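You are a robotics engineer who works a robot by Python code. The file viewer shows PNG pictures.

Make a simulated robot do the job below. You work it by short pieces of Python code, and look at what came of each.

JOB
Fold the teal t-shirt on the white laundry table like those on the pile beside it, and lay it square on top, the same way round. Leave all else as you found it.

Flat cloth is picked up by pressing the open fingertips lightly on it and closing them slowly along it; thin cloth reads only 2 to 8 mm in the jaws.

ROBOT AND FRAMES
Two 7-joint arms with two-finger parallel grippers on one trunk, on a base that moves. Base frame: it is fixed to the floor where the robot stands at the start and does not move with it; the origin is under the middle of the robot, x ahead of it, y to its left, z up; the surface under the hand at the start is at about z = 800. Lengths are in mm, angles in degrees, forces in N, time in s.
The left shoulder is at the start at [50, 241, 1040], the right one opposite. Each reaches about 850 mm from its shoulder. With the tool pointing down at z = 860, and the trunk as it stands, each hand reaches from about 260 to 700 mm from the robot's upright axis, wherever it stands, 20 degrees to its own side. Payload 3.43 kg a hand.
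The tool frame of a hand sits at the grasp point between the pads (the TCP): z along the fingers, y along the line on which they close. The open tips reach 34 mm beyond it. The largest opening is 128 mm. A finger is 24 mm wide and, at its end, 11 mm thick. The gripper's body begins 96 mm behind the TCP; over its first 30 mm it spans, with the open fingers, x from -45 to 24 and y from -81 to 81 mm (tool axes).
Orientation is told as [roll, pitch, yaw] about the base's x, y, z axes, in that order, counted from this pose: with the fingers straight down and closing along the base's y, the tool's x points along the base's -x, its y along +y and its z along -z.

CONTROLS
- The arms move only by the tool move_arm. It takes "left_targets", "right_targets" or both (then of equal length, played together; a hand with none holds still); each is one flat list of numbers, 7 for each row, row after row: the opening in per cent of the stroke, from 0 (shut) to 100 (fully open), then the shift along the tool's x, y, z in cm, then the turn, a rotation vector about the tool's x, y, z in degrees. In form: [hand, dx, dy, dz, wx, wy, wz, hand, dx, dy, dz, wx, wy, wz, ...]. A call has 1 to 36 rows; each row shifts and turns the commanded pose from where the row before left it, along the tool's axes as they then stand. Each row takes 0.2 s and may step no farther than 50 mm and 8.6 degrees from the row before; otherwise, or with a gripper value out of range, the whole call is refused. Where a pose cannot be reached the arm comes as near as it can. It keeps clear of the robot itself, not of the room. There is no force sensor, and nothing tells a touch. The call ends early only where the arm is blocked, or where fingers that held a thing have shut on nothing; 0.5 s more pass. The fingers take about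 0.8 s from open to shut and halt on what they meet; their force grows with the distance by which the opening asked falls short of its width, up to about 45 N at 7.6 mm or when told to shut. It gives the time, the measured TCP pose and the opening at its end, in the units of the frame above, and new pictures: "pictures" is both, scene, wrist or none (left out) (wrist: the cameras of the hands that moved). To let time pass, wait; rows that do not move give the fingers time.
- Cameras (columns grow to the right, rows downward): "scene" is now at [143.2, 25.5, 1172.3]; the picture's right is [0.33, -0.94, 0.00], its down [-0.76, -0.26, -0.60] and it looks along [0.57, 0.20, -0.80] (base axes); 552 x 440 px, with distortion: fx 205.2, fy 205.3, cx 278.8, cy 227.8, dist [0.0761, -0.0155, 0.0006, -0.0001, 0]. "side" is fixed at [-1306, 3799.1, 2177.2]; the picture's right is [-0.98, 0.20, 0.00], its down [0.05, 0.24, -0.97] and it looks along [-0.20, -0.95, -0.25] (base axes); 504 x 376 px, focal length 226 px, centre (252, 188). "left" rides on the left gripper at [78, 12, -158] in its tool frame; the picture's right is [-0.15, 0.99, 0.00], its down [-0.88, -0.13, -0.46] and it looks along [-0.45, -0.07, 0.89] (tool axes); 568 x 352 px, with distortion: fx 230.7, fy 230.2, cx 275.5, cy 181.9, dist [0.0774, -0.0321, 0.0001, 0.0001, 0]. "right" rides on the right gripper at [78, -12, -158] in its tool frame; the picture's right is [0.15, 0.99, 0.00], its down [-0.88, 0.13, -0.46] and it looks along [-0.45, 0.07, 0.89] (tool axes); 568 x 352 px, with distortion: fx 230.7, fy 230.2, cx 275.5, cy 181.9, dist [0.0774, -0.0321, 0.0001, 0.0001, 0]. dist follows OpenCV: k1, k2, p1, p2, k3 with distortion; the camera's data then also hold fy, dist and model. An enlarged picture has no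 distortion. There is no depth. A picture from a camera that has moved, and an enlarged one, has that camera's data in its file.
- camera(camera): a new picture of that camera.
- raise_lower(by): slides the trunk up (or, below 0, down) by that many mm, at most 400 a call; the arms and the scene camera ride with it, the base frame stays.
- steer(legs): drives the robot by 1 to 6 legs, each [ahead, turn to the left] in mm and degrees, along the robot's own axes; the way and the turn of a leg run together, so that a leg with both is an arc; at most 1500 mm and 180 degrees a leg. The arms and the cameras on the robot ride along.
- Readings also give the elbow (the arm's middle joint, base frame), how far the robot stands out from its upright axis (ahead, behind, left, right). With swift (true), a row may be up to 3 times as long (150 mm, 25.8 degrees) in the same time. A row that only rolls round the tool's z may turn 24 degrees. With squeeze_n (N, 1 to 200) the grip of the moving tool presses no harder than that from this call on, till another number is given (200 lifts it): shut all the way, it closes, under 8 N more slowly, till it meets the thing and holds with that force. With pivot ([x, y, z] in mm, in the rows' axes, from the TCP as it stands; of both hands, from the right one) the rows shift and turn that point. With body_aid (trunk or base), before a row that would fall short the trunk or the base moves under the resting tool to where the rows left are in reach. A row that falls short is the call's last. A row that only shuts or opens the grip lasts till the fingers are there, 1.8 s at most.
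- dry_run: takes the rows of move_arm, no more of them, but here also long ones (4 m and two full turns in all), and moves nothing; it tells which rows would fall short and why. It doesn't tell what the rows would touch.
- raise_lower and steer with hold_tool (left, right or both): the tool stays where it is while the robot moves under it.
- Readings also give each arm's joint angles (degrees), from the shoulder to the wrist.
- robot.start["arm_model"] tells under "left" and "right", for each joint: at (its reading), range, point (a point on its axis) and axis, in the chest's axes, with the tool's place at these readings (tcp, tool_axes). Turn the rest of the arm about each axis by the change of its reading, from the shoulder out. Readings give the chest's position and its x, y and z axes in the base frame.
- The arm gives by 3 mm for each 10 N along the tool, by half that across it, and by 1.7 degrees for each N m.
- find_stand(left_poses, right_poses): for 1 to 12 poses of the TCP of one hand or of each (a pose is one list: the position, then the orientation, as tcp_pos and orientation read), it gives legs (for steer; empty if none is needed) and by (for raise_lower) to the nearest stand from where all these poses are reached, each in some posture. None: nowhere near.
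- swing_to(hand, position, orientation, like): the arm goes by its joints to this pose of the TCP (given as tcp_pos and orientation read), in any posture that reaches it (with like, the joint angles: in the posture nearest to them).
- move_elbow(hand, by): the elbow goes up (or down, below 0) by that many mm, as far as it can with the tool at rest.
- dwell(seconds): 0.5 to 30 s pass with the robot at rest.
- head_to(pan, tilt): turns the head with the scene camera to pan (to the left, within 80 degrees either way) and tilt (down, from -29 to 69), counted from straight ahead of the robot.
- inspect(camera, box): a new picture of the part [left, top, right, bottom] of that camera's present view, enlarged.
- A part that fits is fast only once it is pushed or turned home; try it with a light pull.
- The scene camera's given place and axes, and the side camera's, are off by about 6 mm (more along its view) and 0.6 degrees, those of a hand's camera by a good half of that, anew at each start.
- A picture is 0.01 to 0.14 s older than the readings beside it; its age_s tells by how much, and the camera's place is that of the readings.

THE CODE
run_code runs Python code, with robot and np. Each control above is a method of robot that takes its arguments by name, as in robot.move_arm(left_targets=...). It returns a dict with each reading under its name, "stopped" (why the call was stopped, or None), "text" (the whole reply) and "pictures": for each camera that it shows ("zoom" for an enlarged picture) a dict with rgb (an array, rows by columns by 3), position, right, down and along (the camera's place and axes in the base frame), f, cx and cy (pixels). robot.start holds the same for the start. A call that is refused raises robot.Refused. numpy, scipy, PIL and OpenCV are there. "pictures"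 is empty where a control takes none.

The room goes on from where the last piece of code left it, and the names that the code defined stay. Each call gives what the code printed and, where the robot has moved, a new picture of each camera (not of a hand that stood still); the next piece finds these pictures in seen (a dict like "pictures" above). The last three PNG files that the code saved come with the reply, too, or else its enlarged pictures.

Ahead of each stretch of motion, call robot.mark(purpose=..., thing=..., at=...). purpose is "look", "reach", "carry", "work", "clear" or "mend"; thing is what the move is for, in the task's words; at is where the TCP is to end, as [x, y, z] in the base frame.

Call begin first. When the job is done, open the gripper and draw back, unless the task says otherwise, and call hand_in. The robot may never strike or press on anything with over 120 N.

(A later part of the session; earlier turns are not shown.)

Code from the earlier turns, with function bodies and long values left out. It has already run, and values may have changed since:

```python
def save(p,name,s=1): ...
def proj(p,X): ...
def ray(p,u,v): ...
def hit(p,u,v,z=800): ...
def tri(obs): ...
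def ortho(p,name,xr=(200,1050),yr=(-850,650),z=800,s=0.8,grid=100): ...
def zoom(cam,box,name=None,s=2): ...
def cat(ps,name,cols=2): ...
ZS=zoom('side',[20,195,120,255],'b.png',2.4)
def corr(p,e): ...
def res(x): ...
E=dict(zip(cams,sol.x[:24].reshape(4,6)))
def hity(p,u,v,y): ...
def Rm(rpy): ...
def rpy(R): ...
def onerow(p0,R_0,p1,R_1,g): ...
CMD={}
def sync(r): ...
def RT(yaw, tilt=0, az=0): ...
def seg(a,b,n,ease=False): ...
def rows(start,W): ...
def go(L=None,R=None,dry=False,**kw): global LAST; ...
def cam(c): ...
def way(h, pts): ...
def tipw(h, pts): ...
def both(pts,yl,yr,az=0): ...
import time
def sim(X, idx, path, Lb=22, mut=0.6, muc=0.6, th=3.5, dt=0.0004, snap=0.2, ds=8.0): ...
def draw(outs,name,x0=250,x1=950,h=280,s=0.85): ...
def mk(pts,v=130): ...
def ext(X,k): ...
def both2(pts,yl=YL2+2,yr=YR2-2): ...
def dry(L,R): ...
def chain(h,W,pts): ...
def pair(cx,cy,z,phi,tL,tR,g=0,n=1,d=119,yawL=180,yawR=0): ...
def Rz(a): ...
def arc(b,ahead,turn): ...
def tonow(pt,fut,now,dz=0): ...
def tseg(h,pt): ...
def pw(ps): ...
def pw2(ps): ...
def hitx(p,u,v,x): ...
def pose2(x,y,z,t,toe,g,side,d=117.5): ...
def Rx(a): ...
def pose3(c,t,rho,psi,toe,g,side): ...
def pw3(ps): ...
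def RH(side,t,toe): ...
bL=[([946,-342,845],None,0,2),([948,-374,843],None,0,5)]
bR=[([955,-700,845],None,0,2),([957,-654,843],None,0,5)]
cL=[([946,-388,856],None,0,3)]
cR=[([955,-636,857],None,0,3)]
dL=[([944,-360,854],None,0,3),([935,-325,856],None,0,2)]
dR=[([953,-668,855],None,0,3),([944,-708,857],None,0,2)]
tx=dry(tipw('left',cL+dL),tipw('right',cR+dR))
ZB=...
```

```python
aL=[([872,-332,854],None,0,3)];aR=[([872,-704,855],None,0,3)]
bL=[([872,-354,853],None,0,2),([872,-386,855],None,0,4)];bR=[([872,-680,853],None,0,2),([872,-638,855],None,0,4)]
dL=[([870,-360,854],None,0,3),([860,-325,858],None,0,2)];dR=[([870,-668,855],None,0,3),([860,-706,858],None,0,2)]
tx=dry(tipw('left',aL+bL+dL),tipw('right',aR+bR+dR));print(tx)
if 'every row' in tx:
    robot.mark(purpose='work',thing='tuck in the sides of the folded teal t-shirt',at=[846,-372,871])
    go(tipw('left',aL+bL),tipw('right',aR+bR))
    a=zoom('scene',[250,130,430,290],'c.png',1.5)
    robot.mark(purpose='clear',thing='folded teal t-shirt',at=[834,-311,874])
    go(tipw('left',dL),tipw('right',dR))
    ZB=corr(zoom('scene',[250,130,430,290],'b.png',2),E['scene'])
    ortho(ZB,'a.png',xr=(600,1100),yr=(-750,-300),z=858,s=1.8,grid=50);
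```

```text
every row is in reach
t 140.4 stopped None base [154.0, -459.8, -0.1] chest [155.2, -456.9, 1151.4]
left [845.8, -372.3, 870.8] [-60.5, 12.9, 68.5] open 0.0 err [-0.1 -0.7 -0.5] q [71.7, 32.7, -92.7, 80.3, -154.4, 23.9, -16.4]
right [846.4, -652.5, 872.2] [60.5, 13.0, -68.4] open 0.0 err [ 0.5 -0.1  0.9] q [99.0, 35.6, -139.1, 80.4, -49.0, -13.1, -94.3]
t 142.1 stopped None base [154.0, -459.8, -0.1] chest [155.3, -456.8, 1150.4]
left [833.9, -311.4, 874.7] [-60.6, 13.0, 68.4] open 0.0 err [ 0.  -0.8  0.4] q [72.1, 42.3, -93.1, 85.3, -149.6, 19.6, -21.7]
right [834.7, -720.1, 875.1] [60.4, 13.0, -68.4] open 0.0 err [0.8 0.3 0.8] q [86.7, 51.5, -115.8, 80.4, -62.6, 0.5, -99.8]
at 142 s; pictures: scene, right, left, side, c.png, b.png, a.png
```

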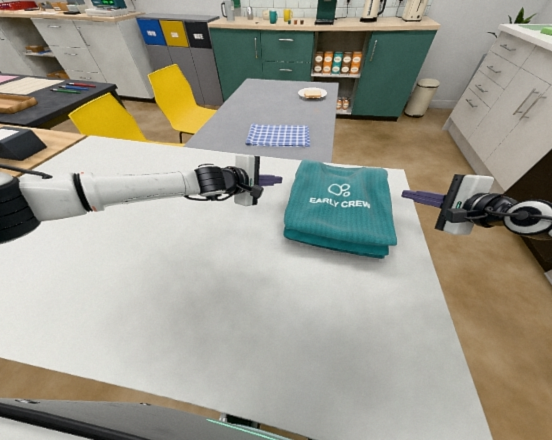

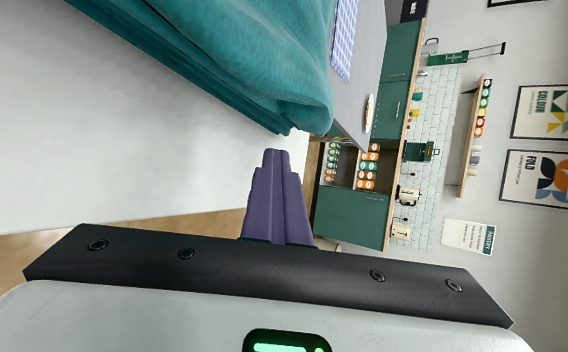

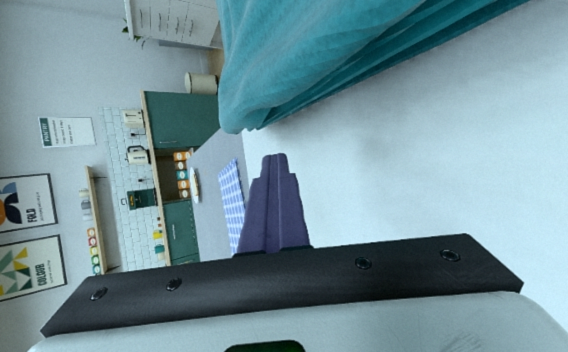

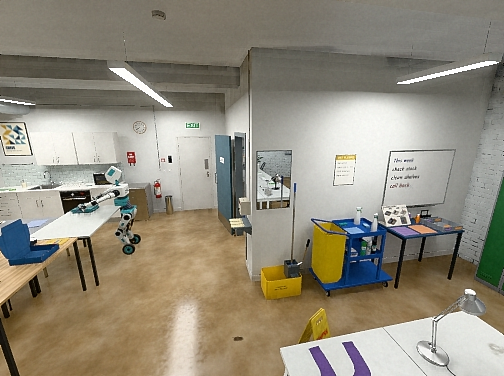

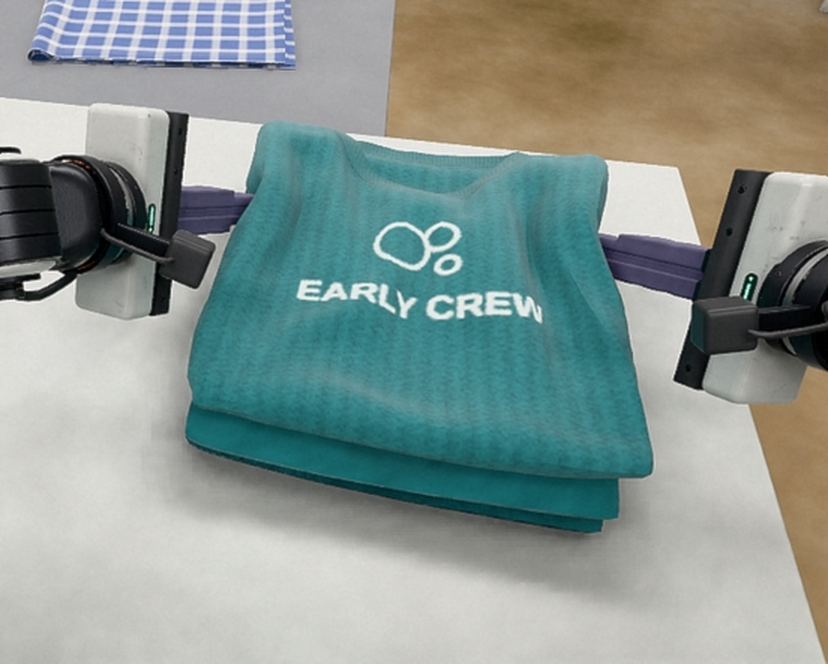

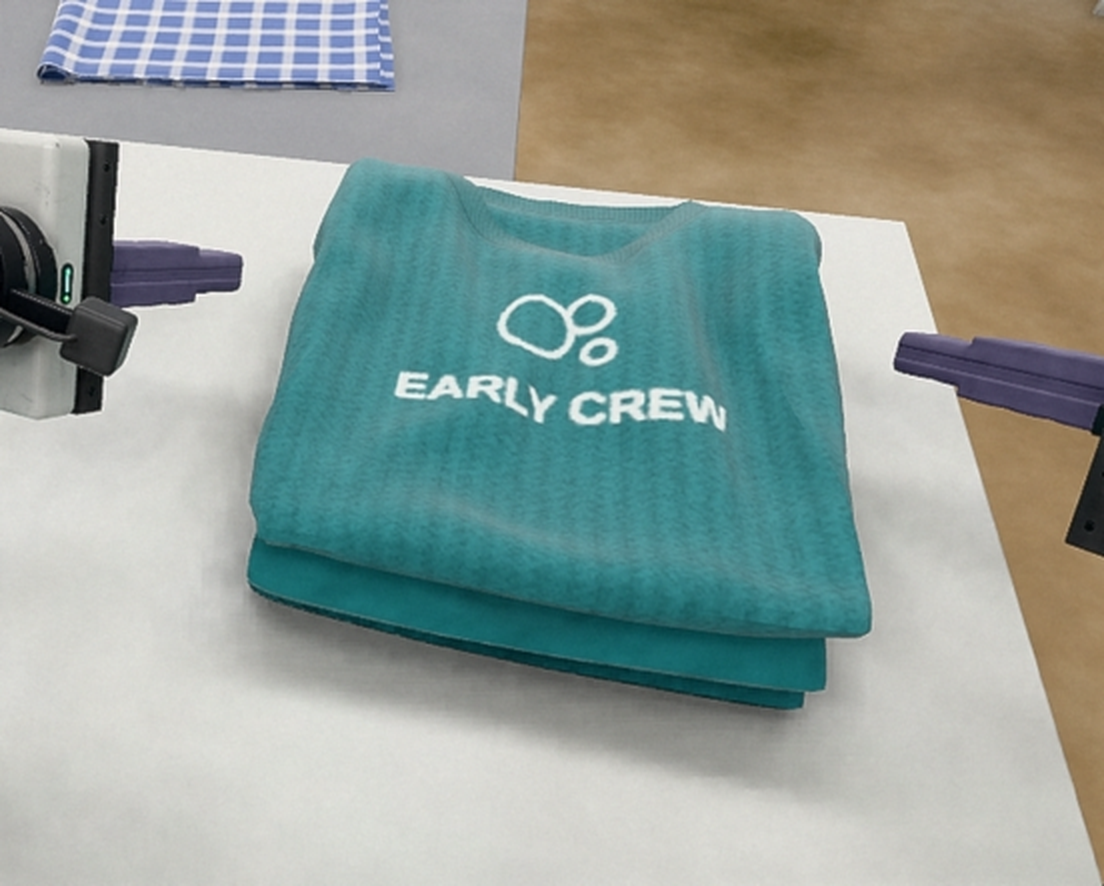

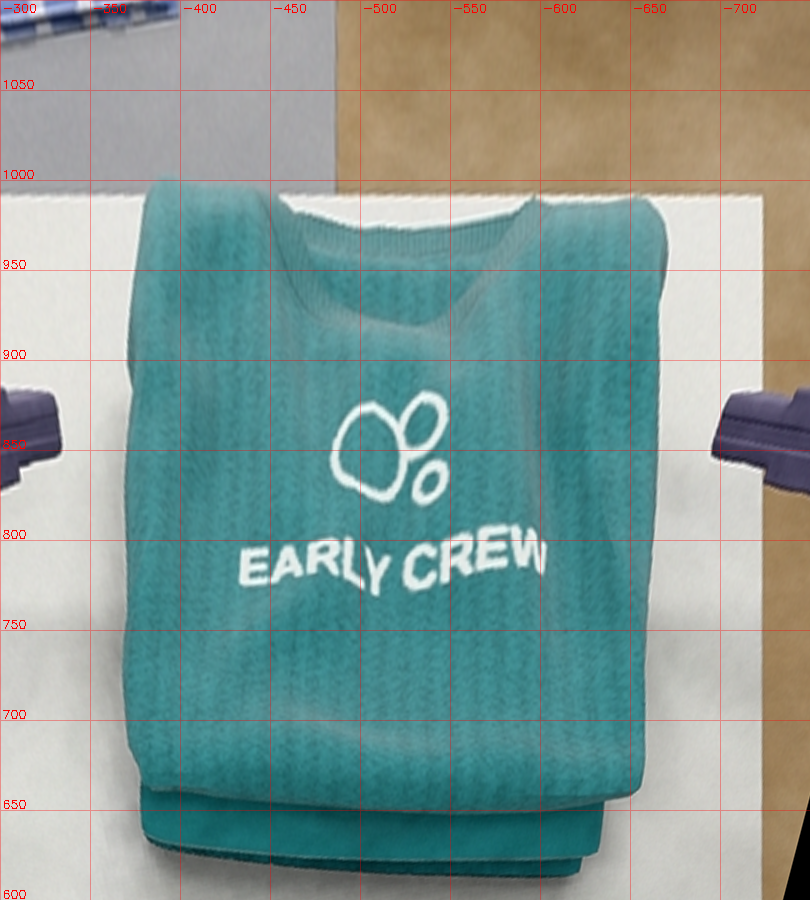

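```python
eL=[([810,-300,915],RH(1,52,20),30,3),([720,-265,965],RH(1,38,10),90,4),([640,-240,990],RH(1,25,0),128,4)]
eR=[([810,-730,915],RH(-1,52,20),30,3),([720,-755,965],RH(-1,38,10),90,4),([640,-770,990],RH(-1,25,0),128,4)]
tx=dry(tipw('left',eL),tipw('right',eR));print(tx)
if 'every row' in tx:
    robot.mark(purpose='clear',thing='folded teal t-shirt',at=[626,-240,1021])
    go(tipw('left',eL),tipw('right',eR))
    time.sleep(2)
    ZA=corr(zoom('side',[70,204,100,222],'a.png',2.4),E['side']);ZB=corr(zoom('scene',[250,130,430,290],'b.png',2),E['scene'])
    ortho(ZB,'c.png',xr=(600,1100),yr=(-750,-300),z=858,s=1.8,grid=50);
```

```text
right hand would fall short: row 4, 5, 6, 7, 8, 9, 10, 11 (row 4: joint 3, 7 at its end (1 is at the shoulder); short by 27.0 mm and 5.0 degrees; another posture of the arm reaches the last pose; with body_aid the robot looks for a place from which the rows are in reach)
at 142 s; pictures: scene, side
```

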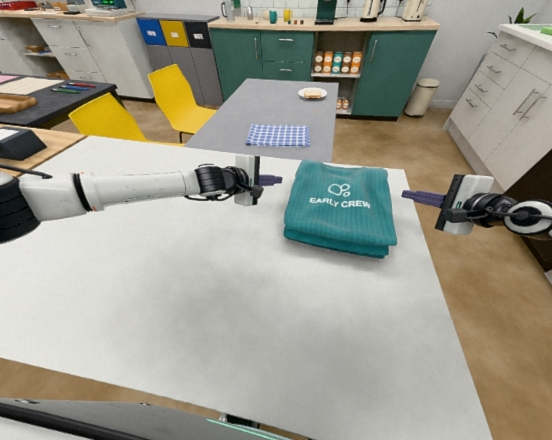

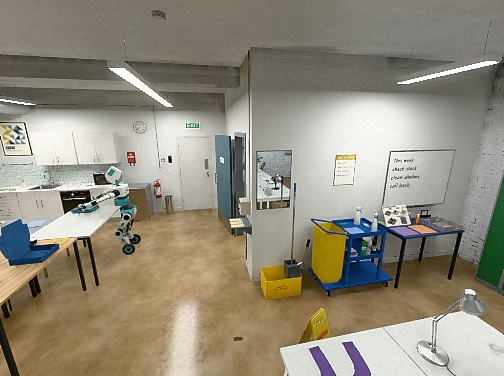

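```python
ok=False
for eR in ([([835,-725,905],RH(-1,44,22),30,3),([760,-745,955],RH(-1,30,15),90,4),([670,-760,990],RH(-1,20,5),128,4)],
           [([850,-720,915],RH(-1,46,28),30,3),([790,-740,965],RH(-1,36,28),90,4),([720,-750,1000],RH(-1,26,22),128,4)],
           [([850,-725,915],RH(-1,58,32),30,3),([820,-750,975],RH(-1,55,35),90,4),([780,-760,1020],RH(-1,50,35),128,4)]):
    tx=dry(tipw('left',eL),tipw('right',eR));print(tx)
    if 'every row' in tx: ok=True;break
if ok:
    robot.mark(purpose='clear',thing='folded teal t-shirt',at=[626,-240,1021])
    go(tipw('left',eL),tipw('right',eR))
    time.sleep(2)
    ZA=corr(zoom('side',[70,204,100,222],'a.png',2.4),E['side']);ZB=corr(zoom('scene',[250,130,430,290],'b.png',2),E['scene'])
    ortho(ZB,'c.png',xr=(600,1100),yr=(-750,-300),z=858,s=1.8,grid=50);
```

```text
every row is in reach
t 144.9 stopped None base [154.0, -459.8, -0.1] chest [155.5, -456.8, 1150.4]
left [625.4, -240.4, 1021.2] [-24.9, 0.0, 89.9] open 127.8 err [-0.2 -0.4  0.4] q [107.0, 55.0, -92.5, 121.6, -98.6, 84.7, -23.0]
right [659.2, -762.7, 1022.5] [20.4, 4.7, -88.3] open 128.2 err [0.8 0.3 0.7] q [130.2, 61.7, -122.9, 107.6, -81.5, 69.4, -48.6]
at 145 s; pictures: scene, right, left, side, a.png, b.png, c.png
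```

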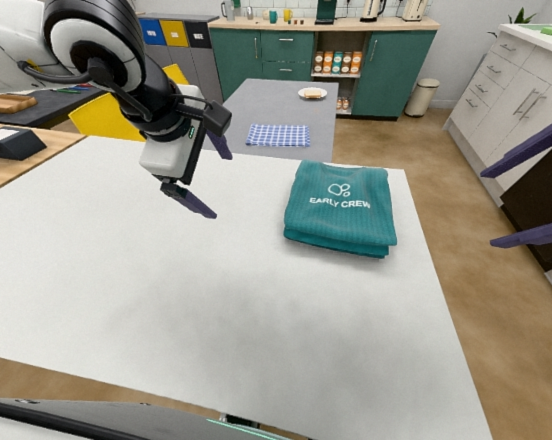

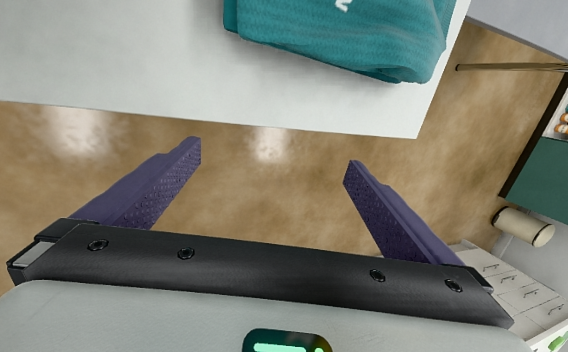

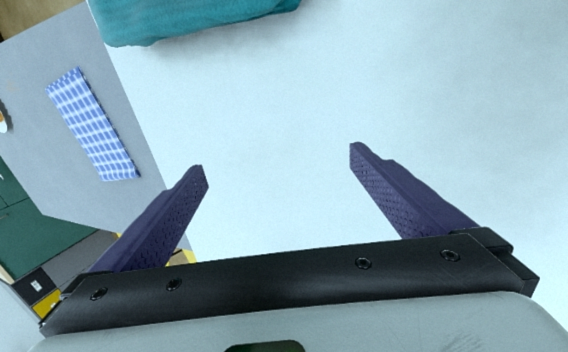

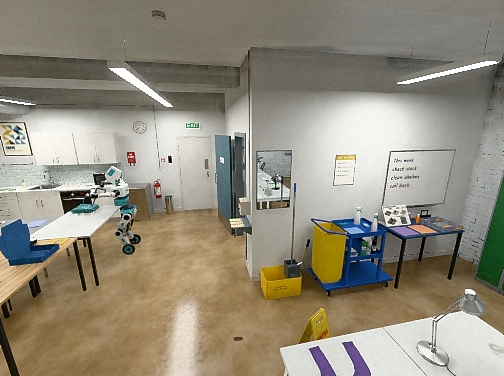

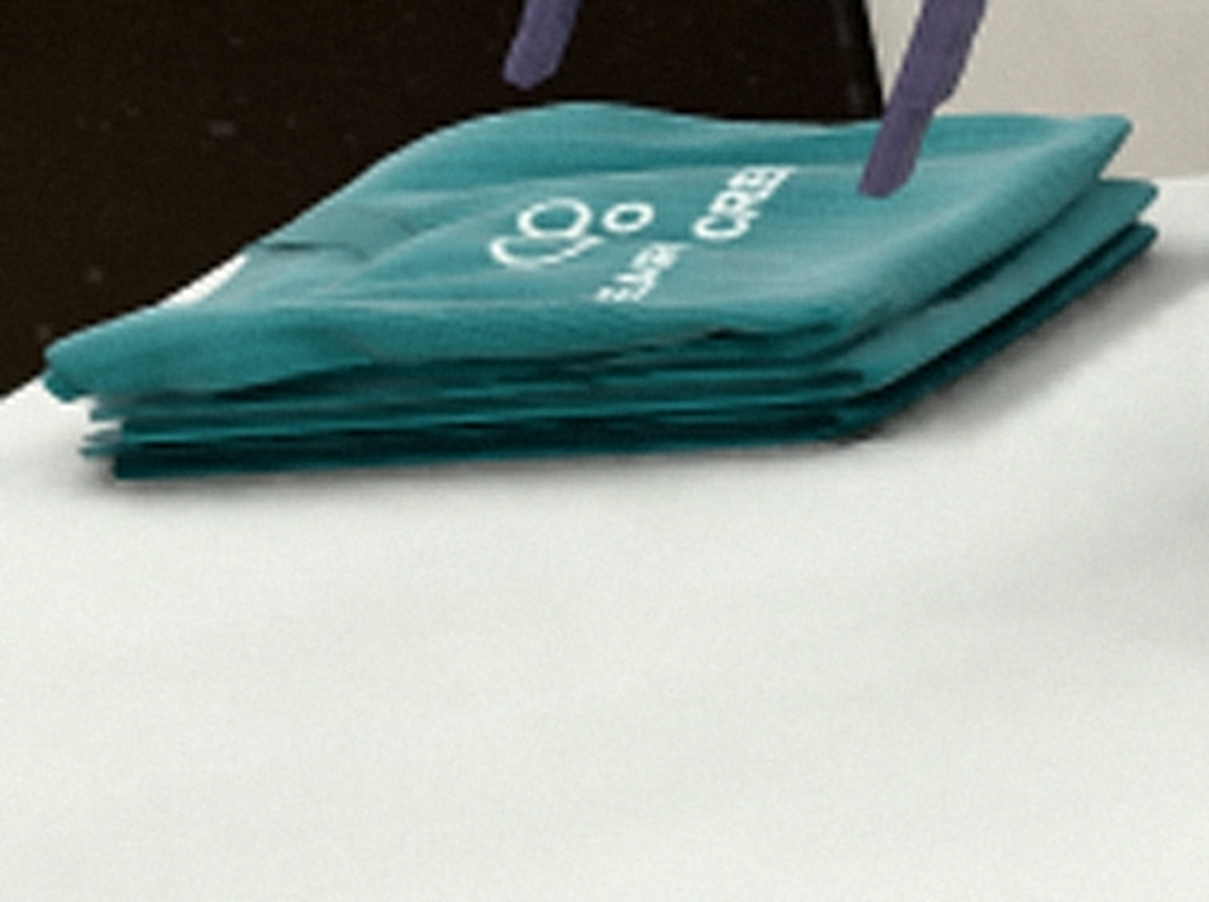

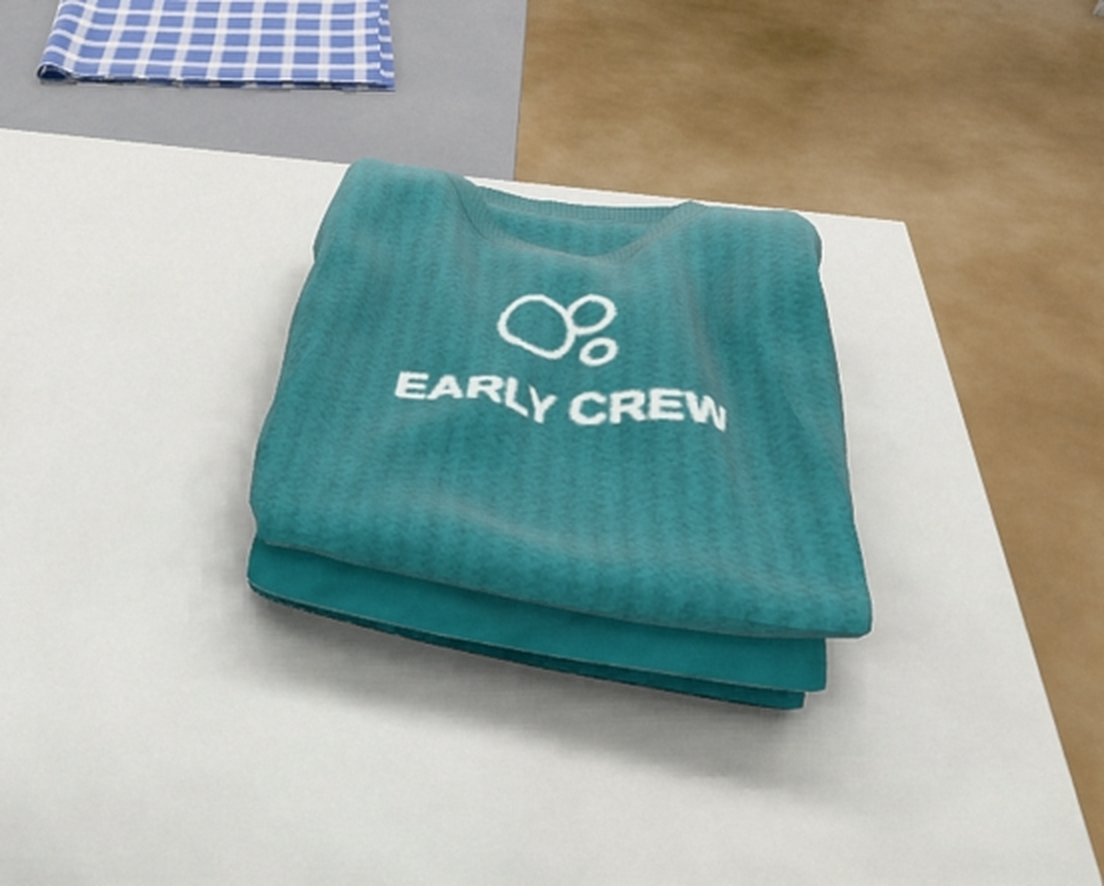

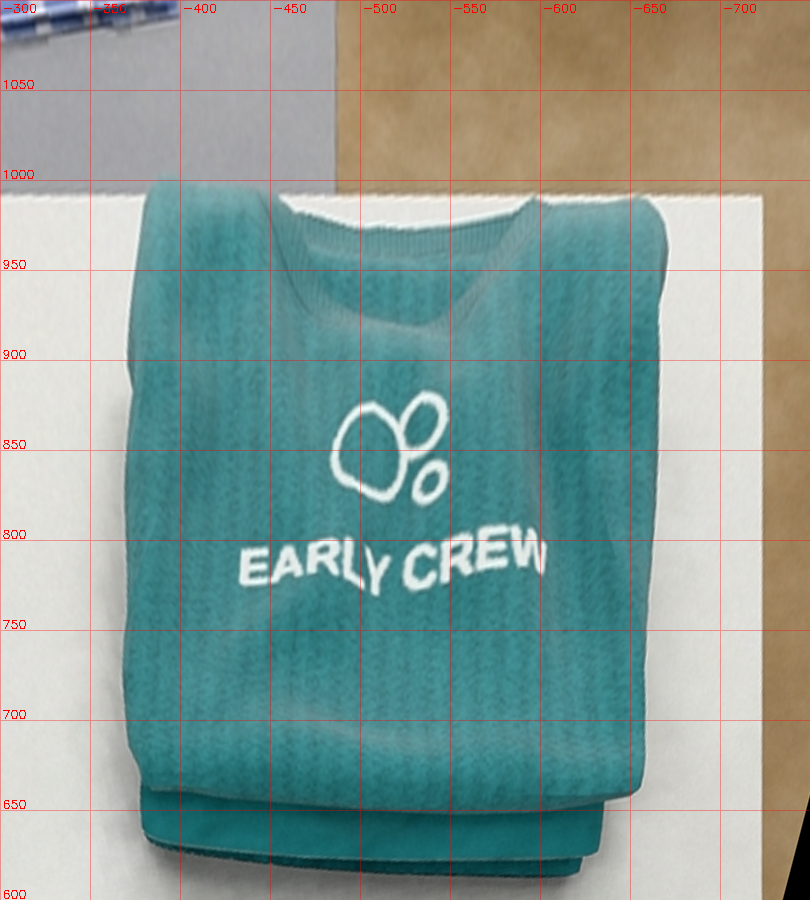

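```python
print('right hump',[hity(ZA,570/2.4,103/2.4,y) for y in (-620,-640)])
print('left shoulder top',hity(ZA,150/2.4,310/2.4,-410))
print('near right corner',tri([(ZB,869/2,630/2),(ZA,1130/2.4,123/2.4)]))
print('pile near right',tri([(ZB,825/2,686/2),(ZA,1156/2.4,190/2.4)]))
print('small circle',tri([(ZB,599/2,351/2),(ZA,628/2.4,216/2.4)]))
zs=zoom('side',[20,195,120,255],None)
d=np.clip(2*np.abs(np.asarray(zs['rgb']).astype(int)-np.asarray(ZS['rgb']).astype(int)),0,255).astype(np.uint8)
cat([zs,d,zoom('right',[210,0,470,110]),zoom('left',[70,0,320,90])],'a.png')
```

```text
right hump [array([ 875.7, -620. ,  899.9]), array([ 885.6, -640. ,  894.2])]
left shoulder top [ 952.7 -410.   876.8]
near right corner (array([ 657.8, -652.3,  863.7]), [array([0. , 0.3]), array([-0.3, -0.1])])
pile near right (array([ 648.4, -644.7,  831.6]), [array([0. , 0.1]), array([-0., -0.])])
small circle (array([ 820.3, -537.2,  867.7]), [array([ 0. , -0.2]), array([0.2, 0.1])])
at 145 s; pictures: a.png
```

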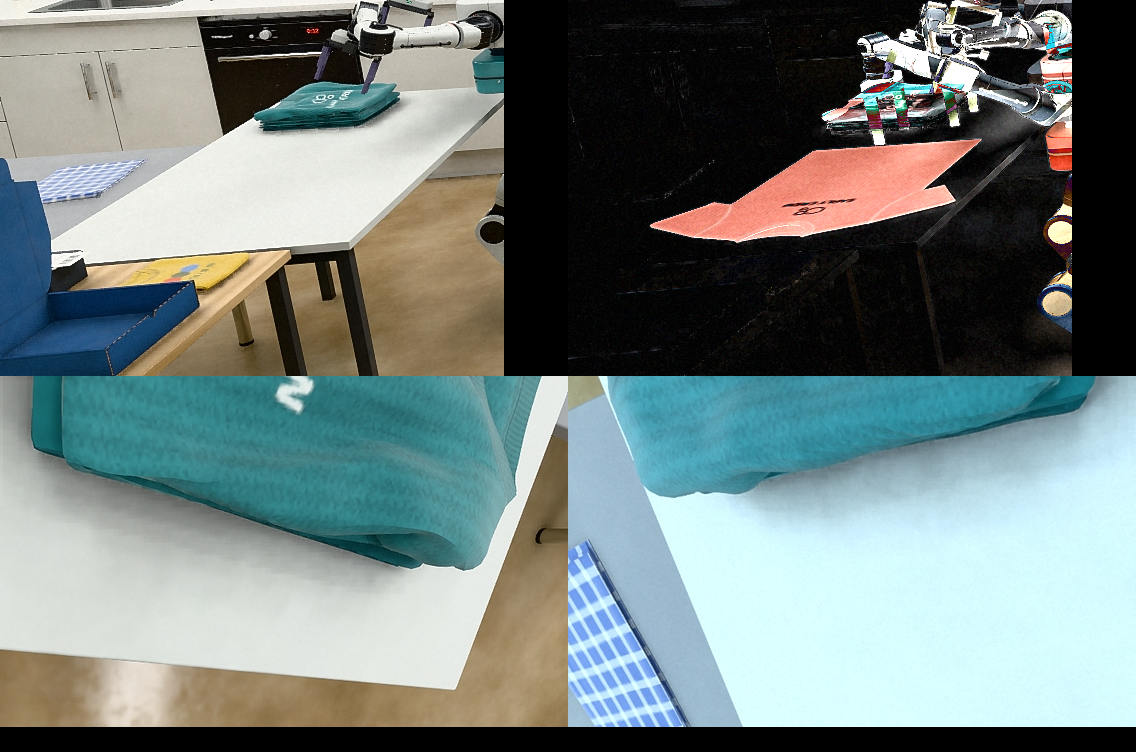

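```python
pR=[([790,-700,965],RH(-1,42,16),40,5),([880,-640,925],RH(-1,56,22),0,5),([892,-632,895],RH(-1,58,22),0,2),([892,-628,860],None,0,4)]
uR=[([890,-628,905],None,0,3),([870,-650,935],RH(-1,52,22),0,2)]
t1=robot.dry_run(right_targets=rows(CMD['right'],tipw('right',pR+uR)))['text'];print(t1)
if 'every row' in t1:
    robot.mark(purpose='work',thing='pat the folded teal t-shirt flat',at=[865,-641,877])
    go(None,tipw('right',pR))
    a=zoom('side',[70,204,100,222],None);b=zoom('scene',[250,130,430,290],None)
    robot.mark(purpose='clear',thing='folded teal t-shirt',at=[845,-663,954])
    go(None,tipw('right',uR))
    ZA=corr(zoom('side',[70,204,100,222],'a.png',2.4),E['side']);ZB=corr(zoom('scene',[250,130,430,290],'b.png',2),E['scene'])
    cat([a,b],'c.png')
```

```text
every row is in reach
t 148.6 stopped None base [154.0, -459.8, -0.1] chest [155.1, -456.8, 1150.3]
left [625.3, -240.4, 1021.3] [-24.9, 0.0, 89.9] open 127.8 err [-0.3 -0.4  0.5] q [107.0, 55.0, -92.5, 121.5, -98.6, 84.7, -23.0]
right [865.6, -640.2, 878.2] [59.8, 11.3, -71.1] open 0.0 err [0.3 0.5 1.5] q [79.0, 41.0, -101.7, 77.5, -143.1, 14.9, -22.7]
t 150.2 stopped None base [154.0, -459.8, -0.1] chest [155.4, -456.7, 1150.9]
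left [625.6, -240.4, 1021.4] [-24.9, 0.0, 90.0] open 127.8 err [-0.  -0.4  0.6] q [107.0, 55.0, -92.6, 121.5, -98.6, 84.7, -23.0]
right [845.5, -662.3, 955.5] [54.3, 13.4, -72.4] open 0.0 err [0.3 0.4 1.1] q [104.7, 43.8, -124.0, 85.9, -108.6, 14.6, -37.3]
at 150 s; pictures: scene, right, side, a.png, b.png, c.png
```

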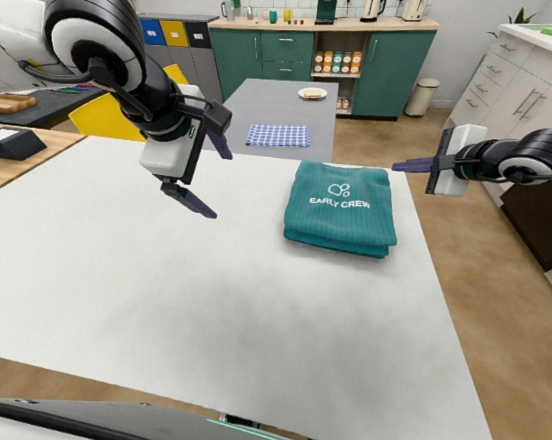

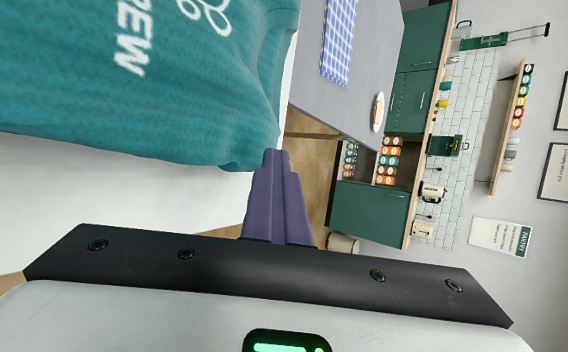

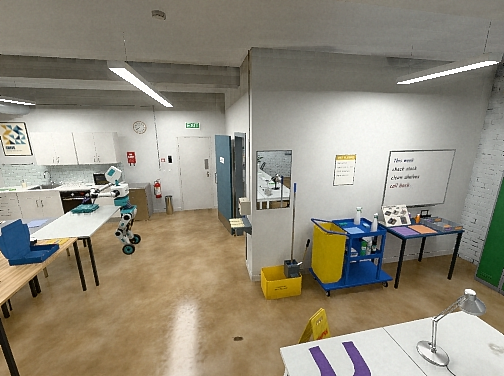

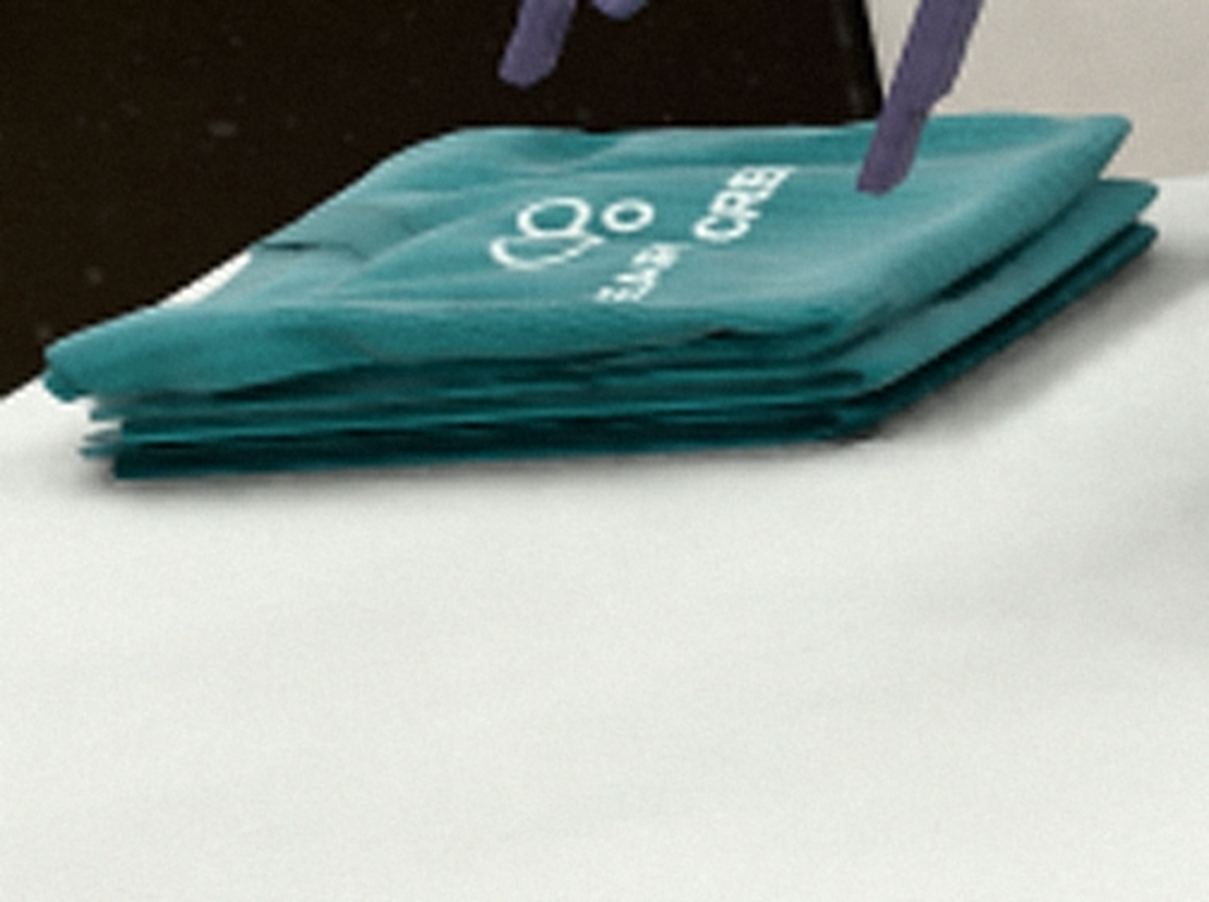

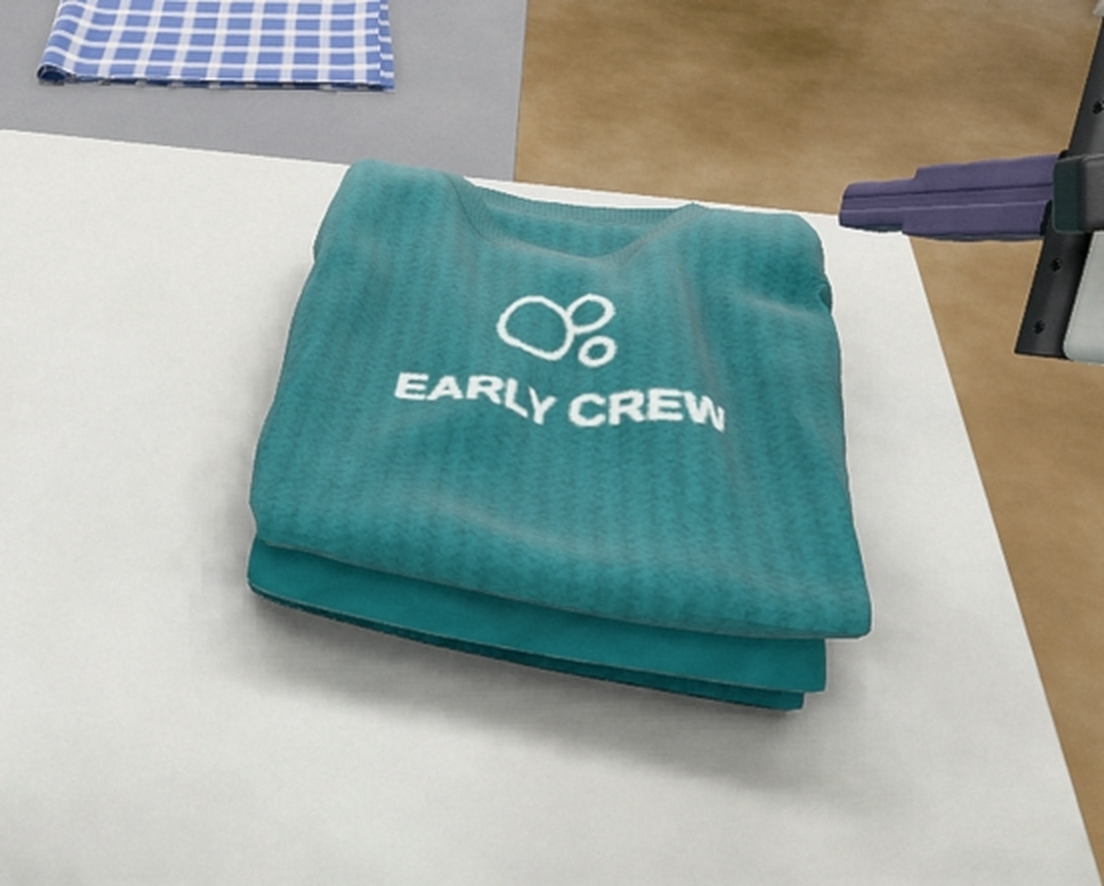

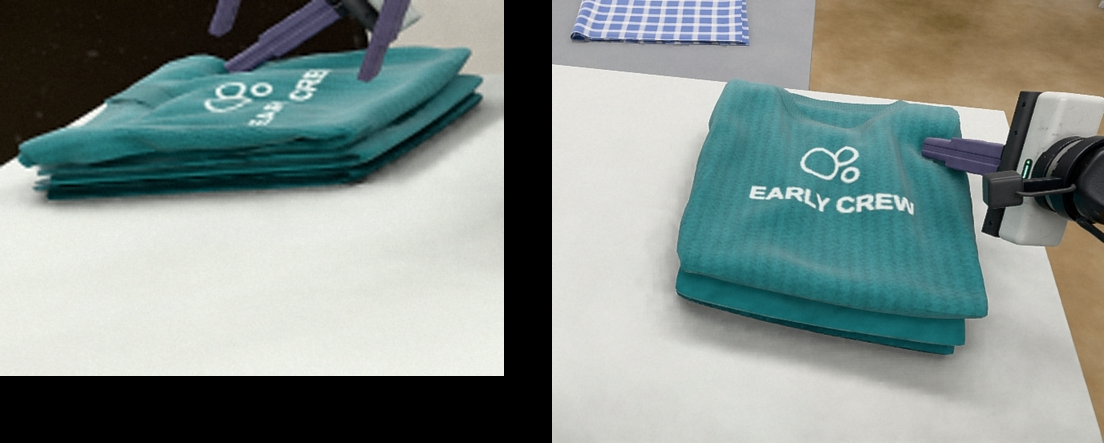

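```python
eR=[([800,-705,970],RH(-1,40,17),50,3),([670,-760,990],RH(-1,20,5),128,6)]
t1=robot.dry_run(right_targets=rows(CMD['right'],tipw('right',eR)))['text'];print(t1)
if 'every row' in t1:
    robot.mark(purpose='clear',thing='folded teal t-shirt',at=[658,-763,1022])
    go(None,tipw('right',eR));time.sleep(2)
    ZA=corr(zoom('side',[70,204,100,222],'a.png',2),E['side']);ZB=corr(zoom('scene',[250,130,430,290],'b.png',2),E['scene'])
    ortho(ZB,'c.png',xr=(600,1100),yr=(-750,-300),z=858,s=1.8,grid=50)
    print(hity(ZA,480/2.4,128/2.4,-640))
```

```text
every row is in reach
t 152.4 stopped None base [154.0, -459.8, -0.1] chest [155.4, -456.7, 1150.6]
left [625.5, -240.3, 1021.2] [-24.9, 0.0, 89.9] open 127.8 err [-0.1 -0.3  0.4] q [107.0, 55.0, -92.5, 121.6, -98.6, 84.7, -23.0]
right [658.6, -762.7, 1022.9] [20.1, 4.5, -88.1] open 128.2 err [0.2 0.3 1.1] q [130.4, 61.4, -123.1, 107.4, -81.3, 69.7, -49.0]
[ 924.9 -640.   884.6]
at 152 s; pictures: scene, right, side, a.png, b.png, c.png
```

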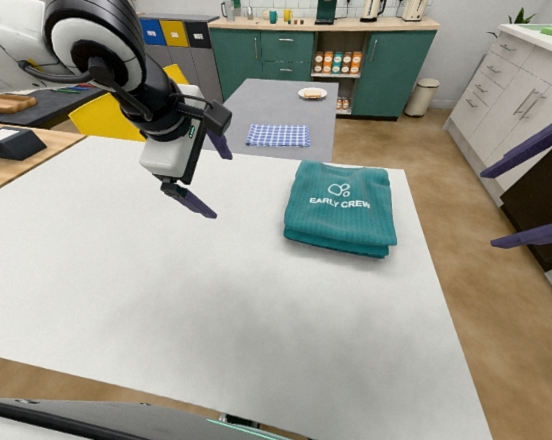

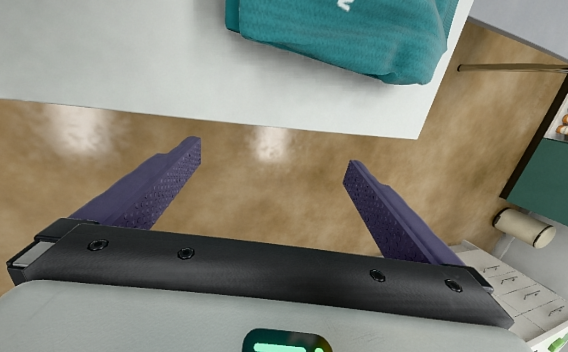

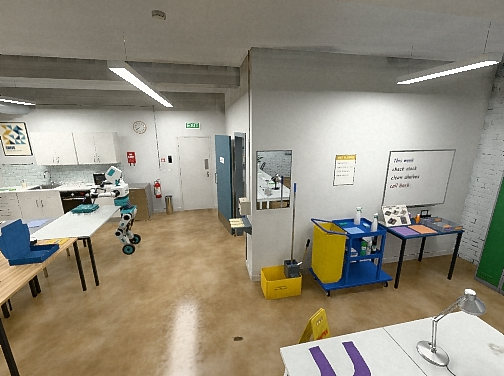

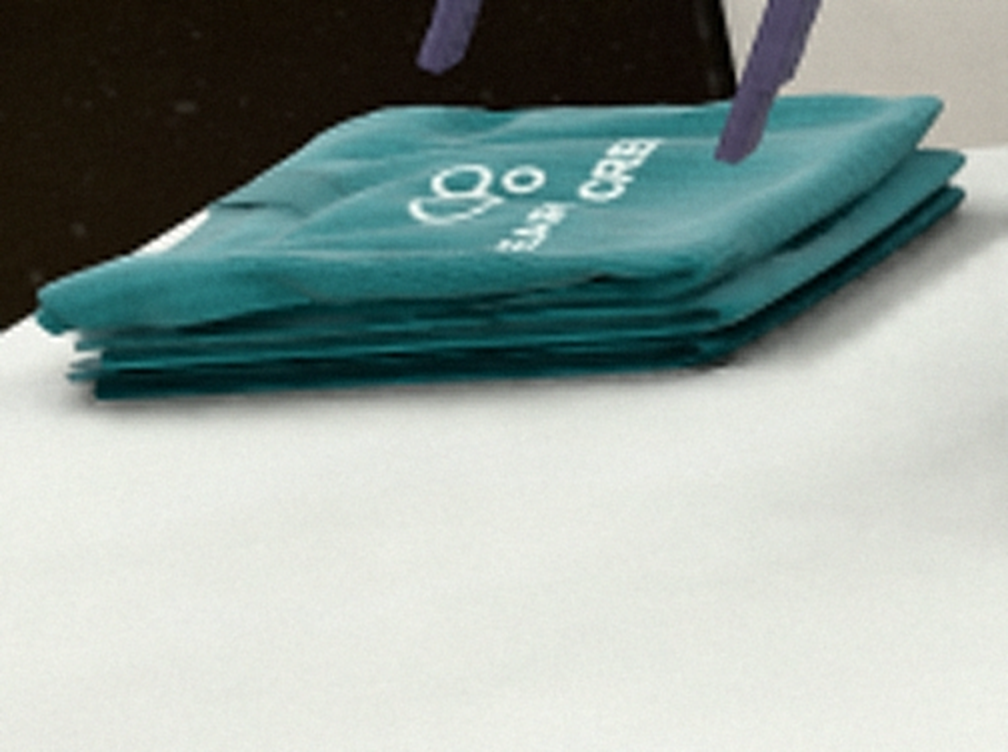

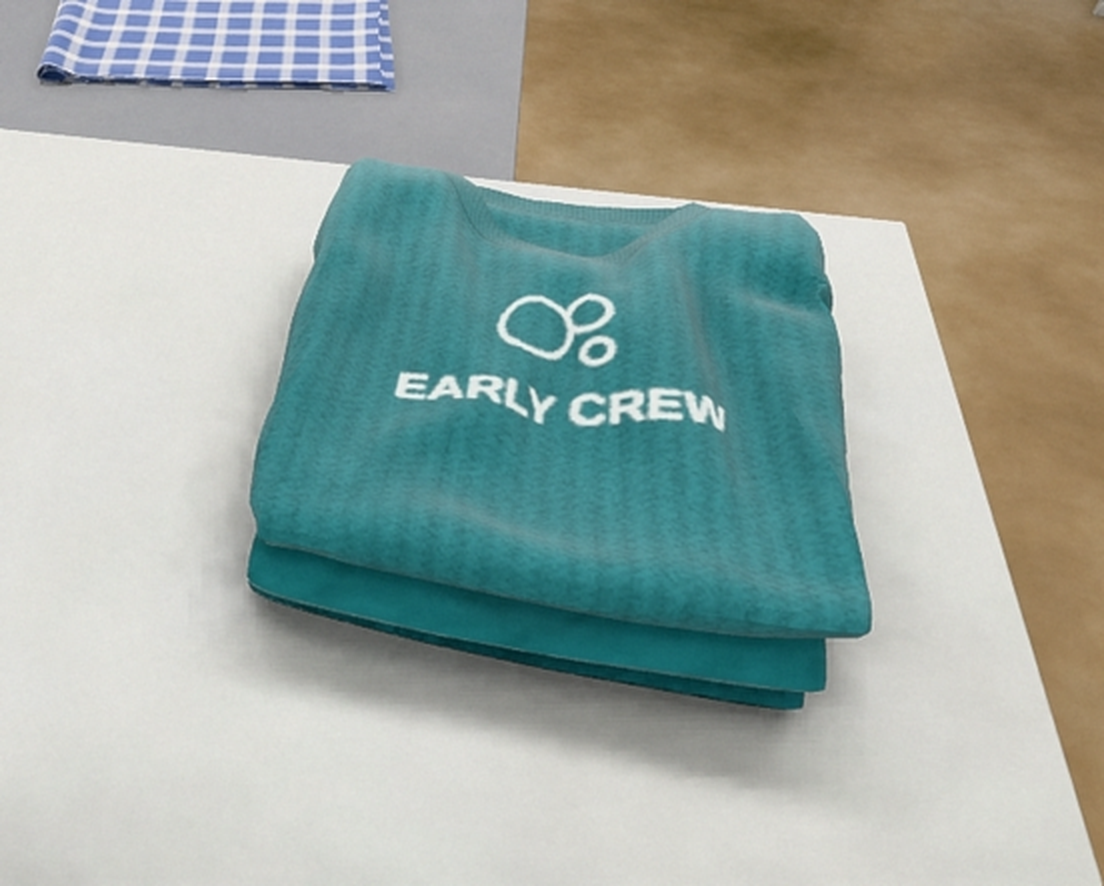

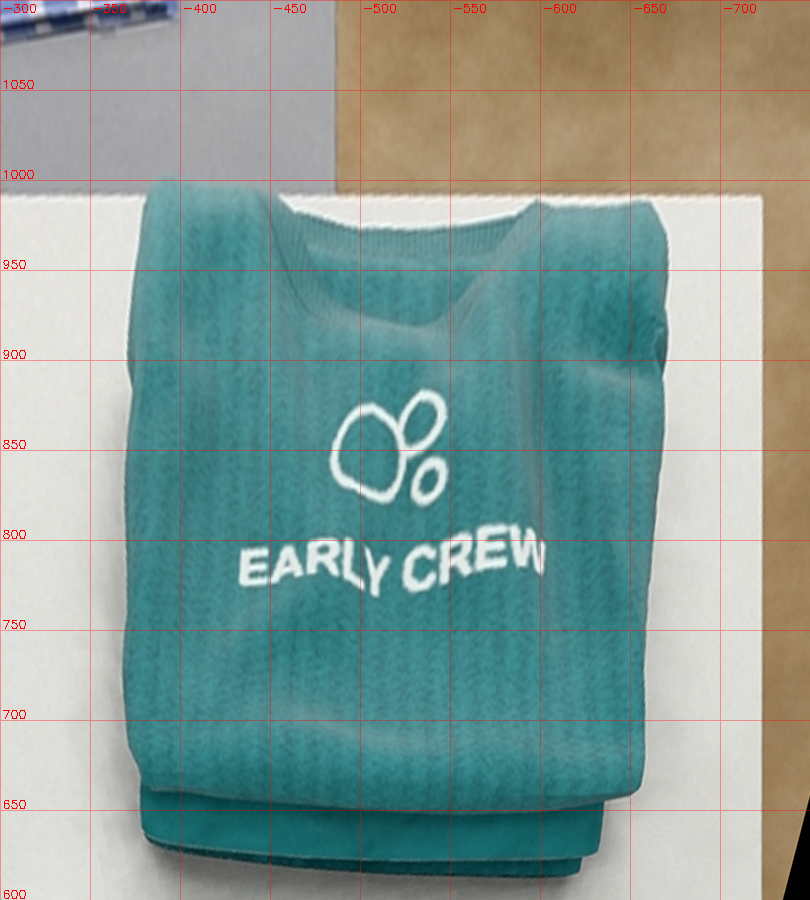

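Request:
hand_in()

```text
Handed in.
```

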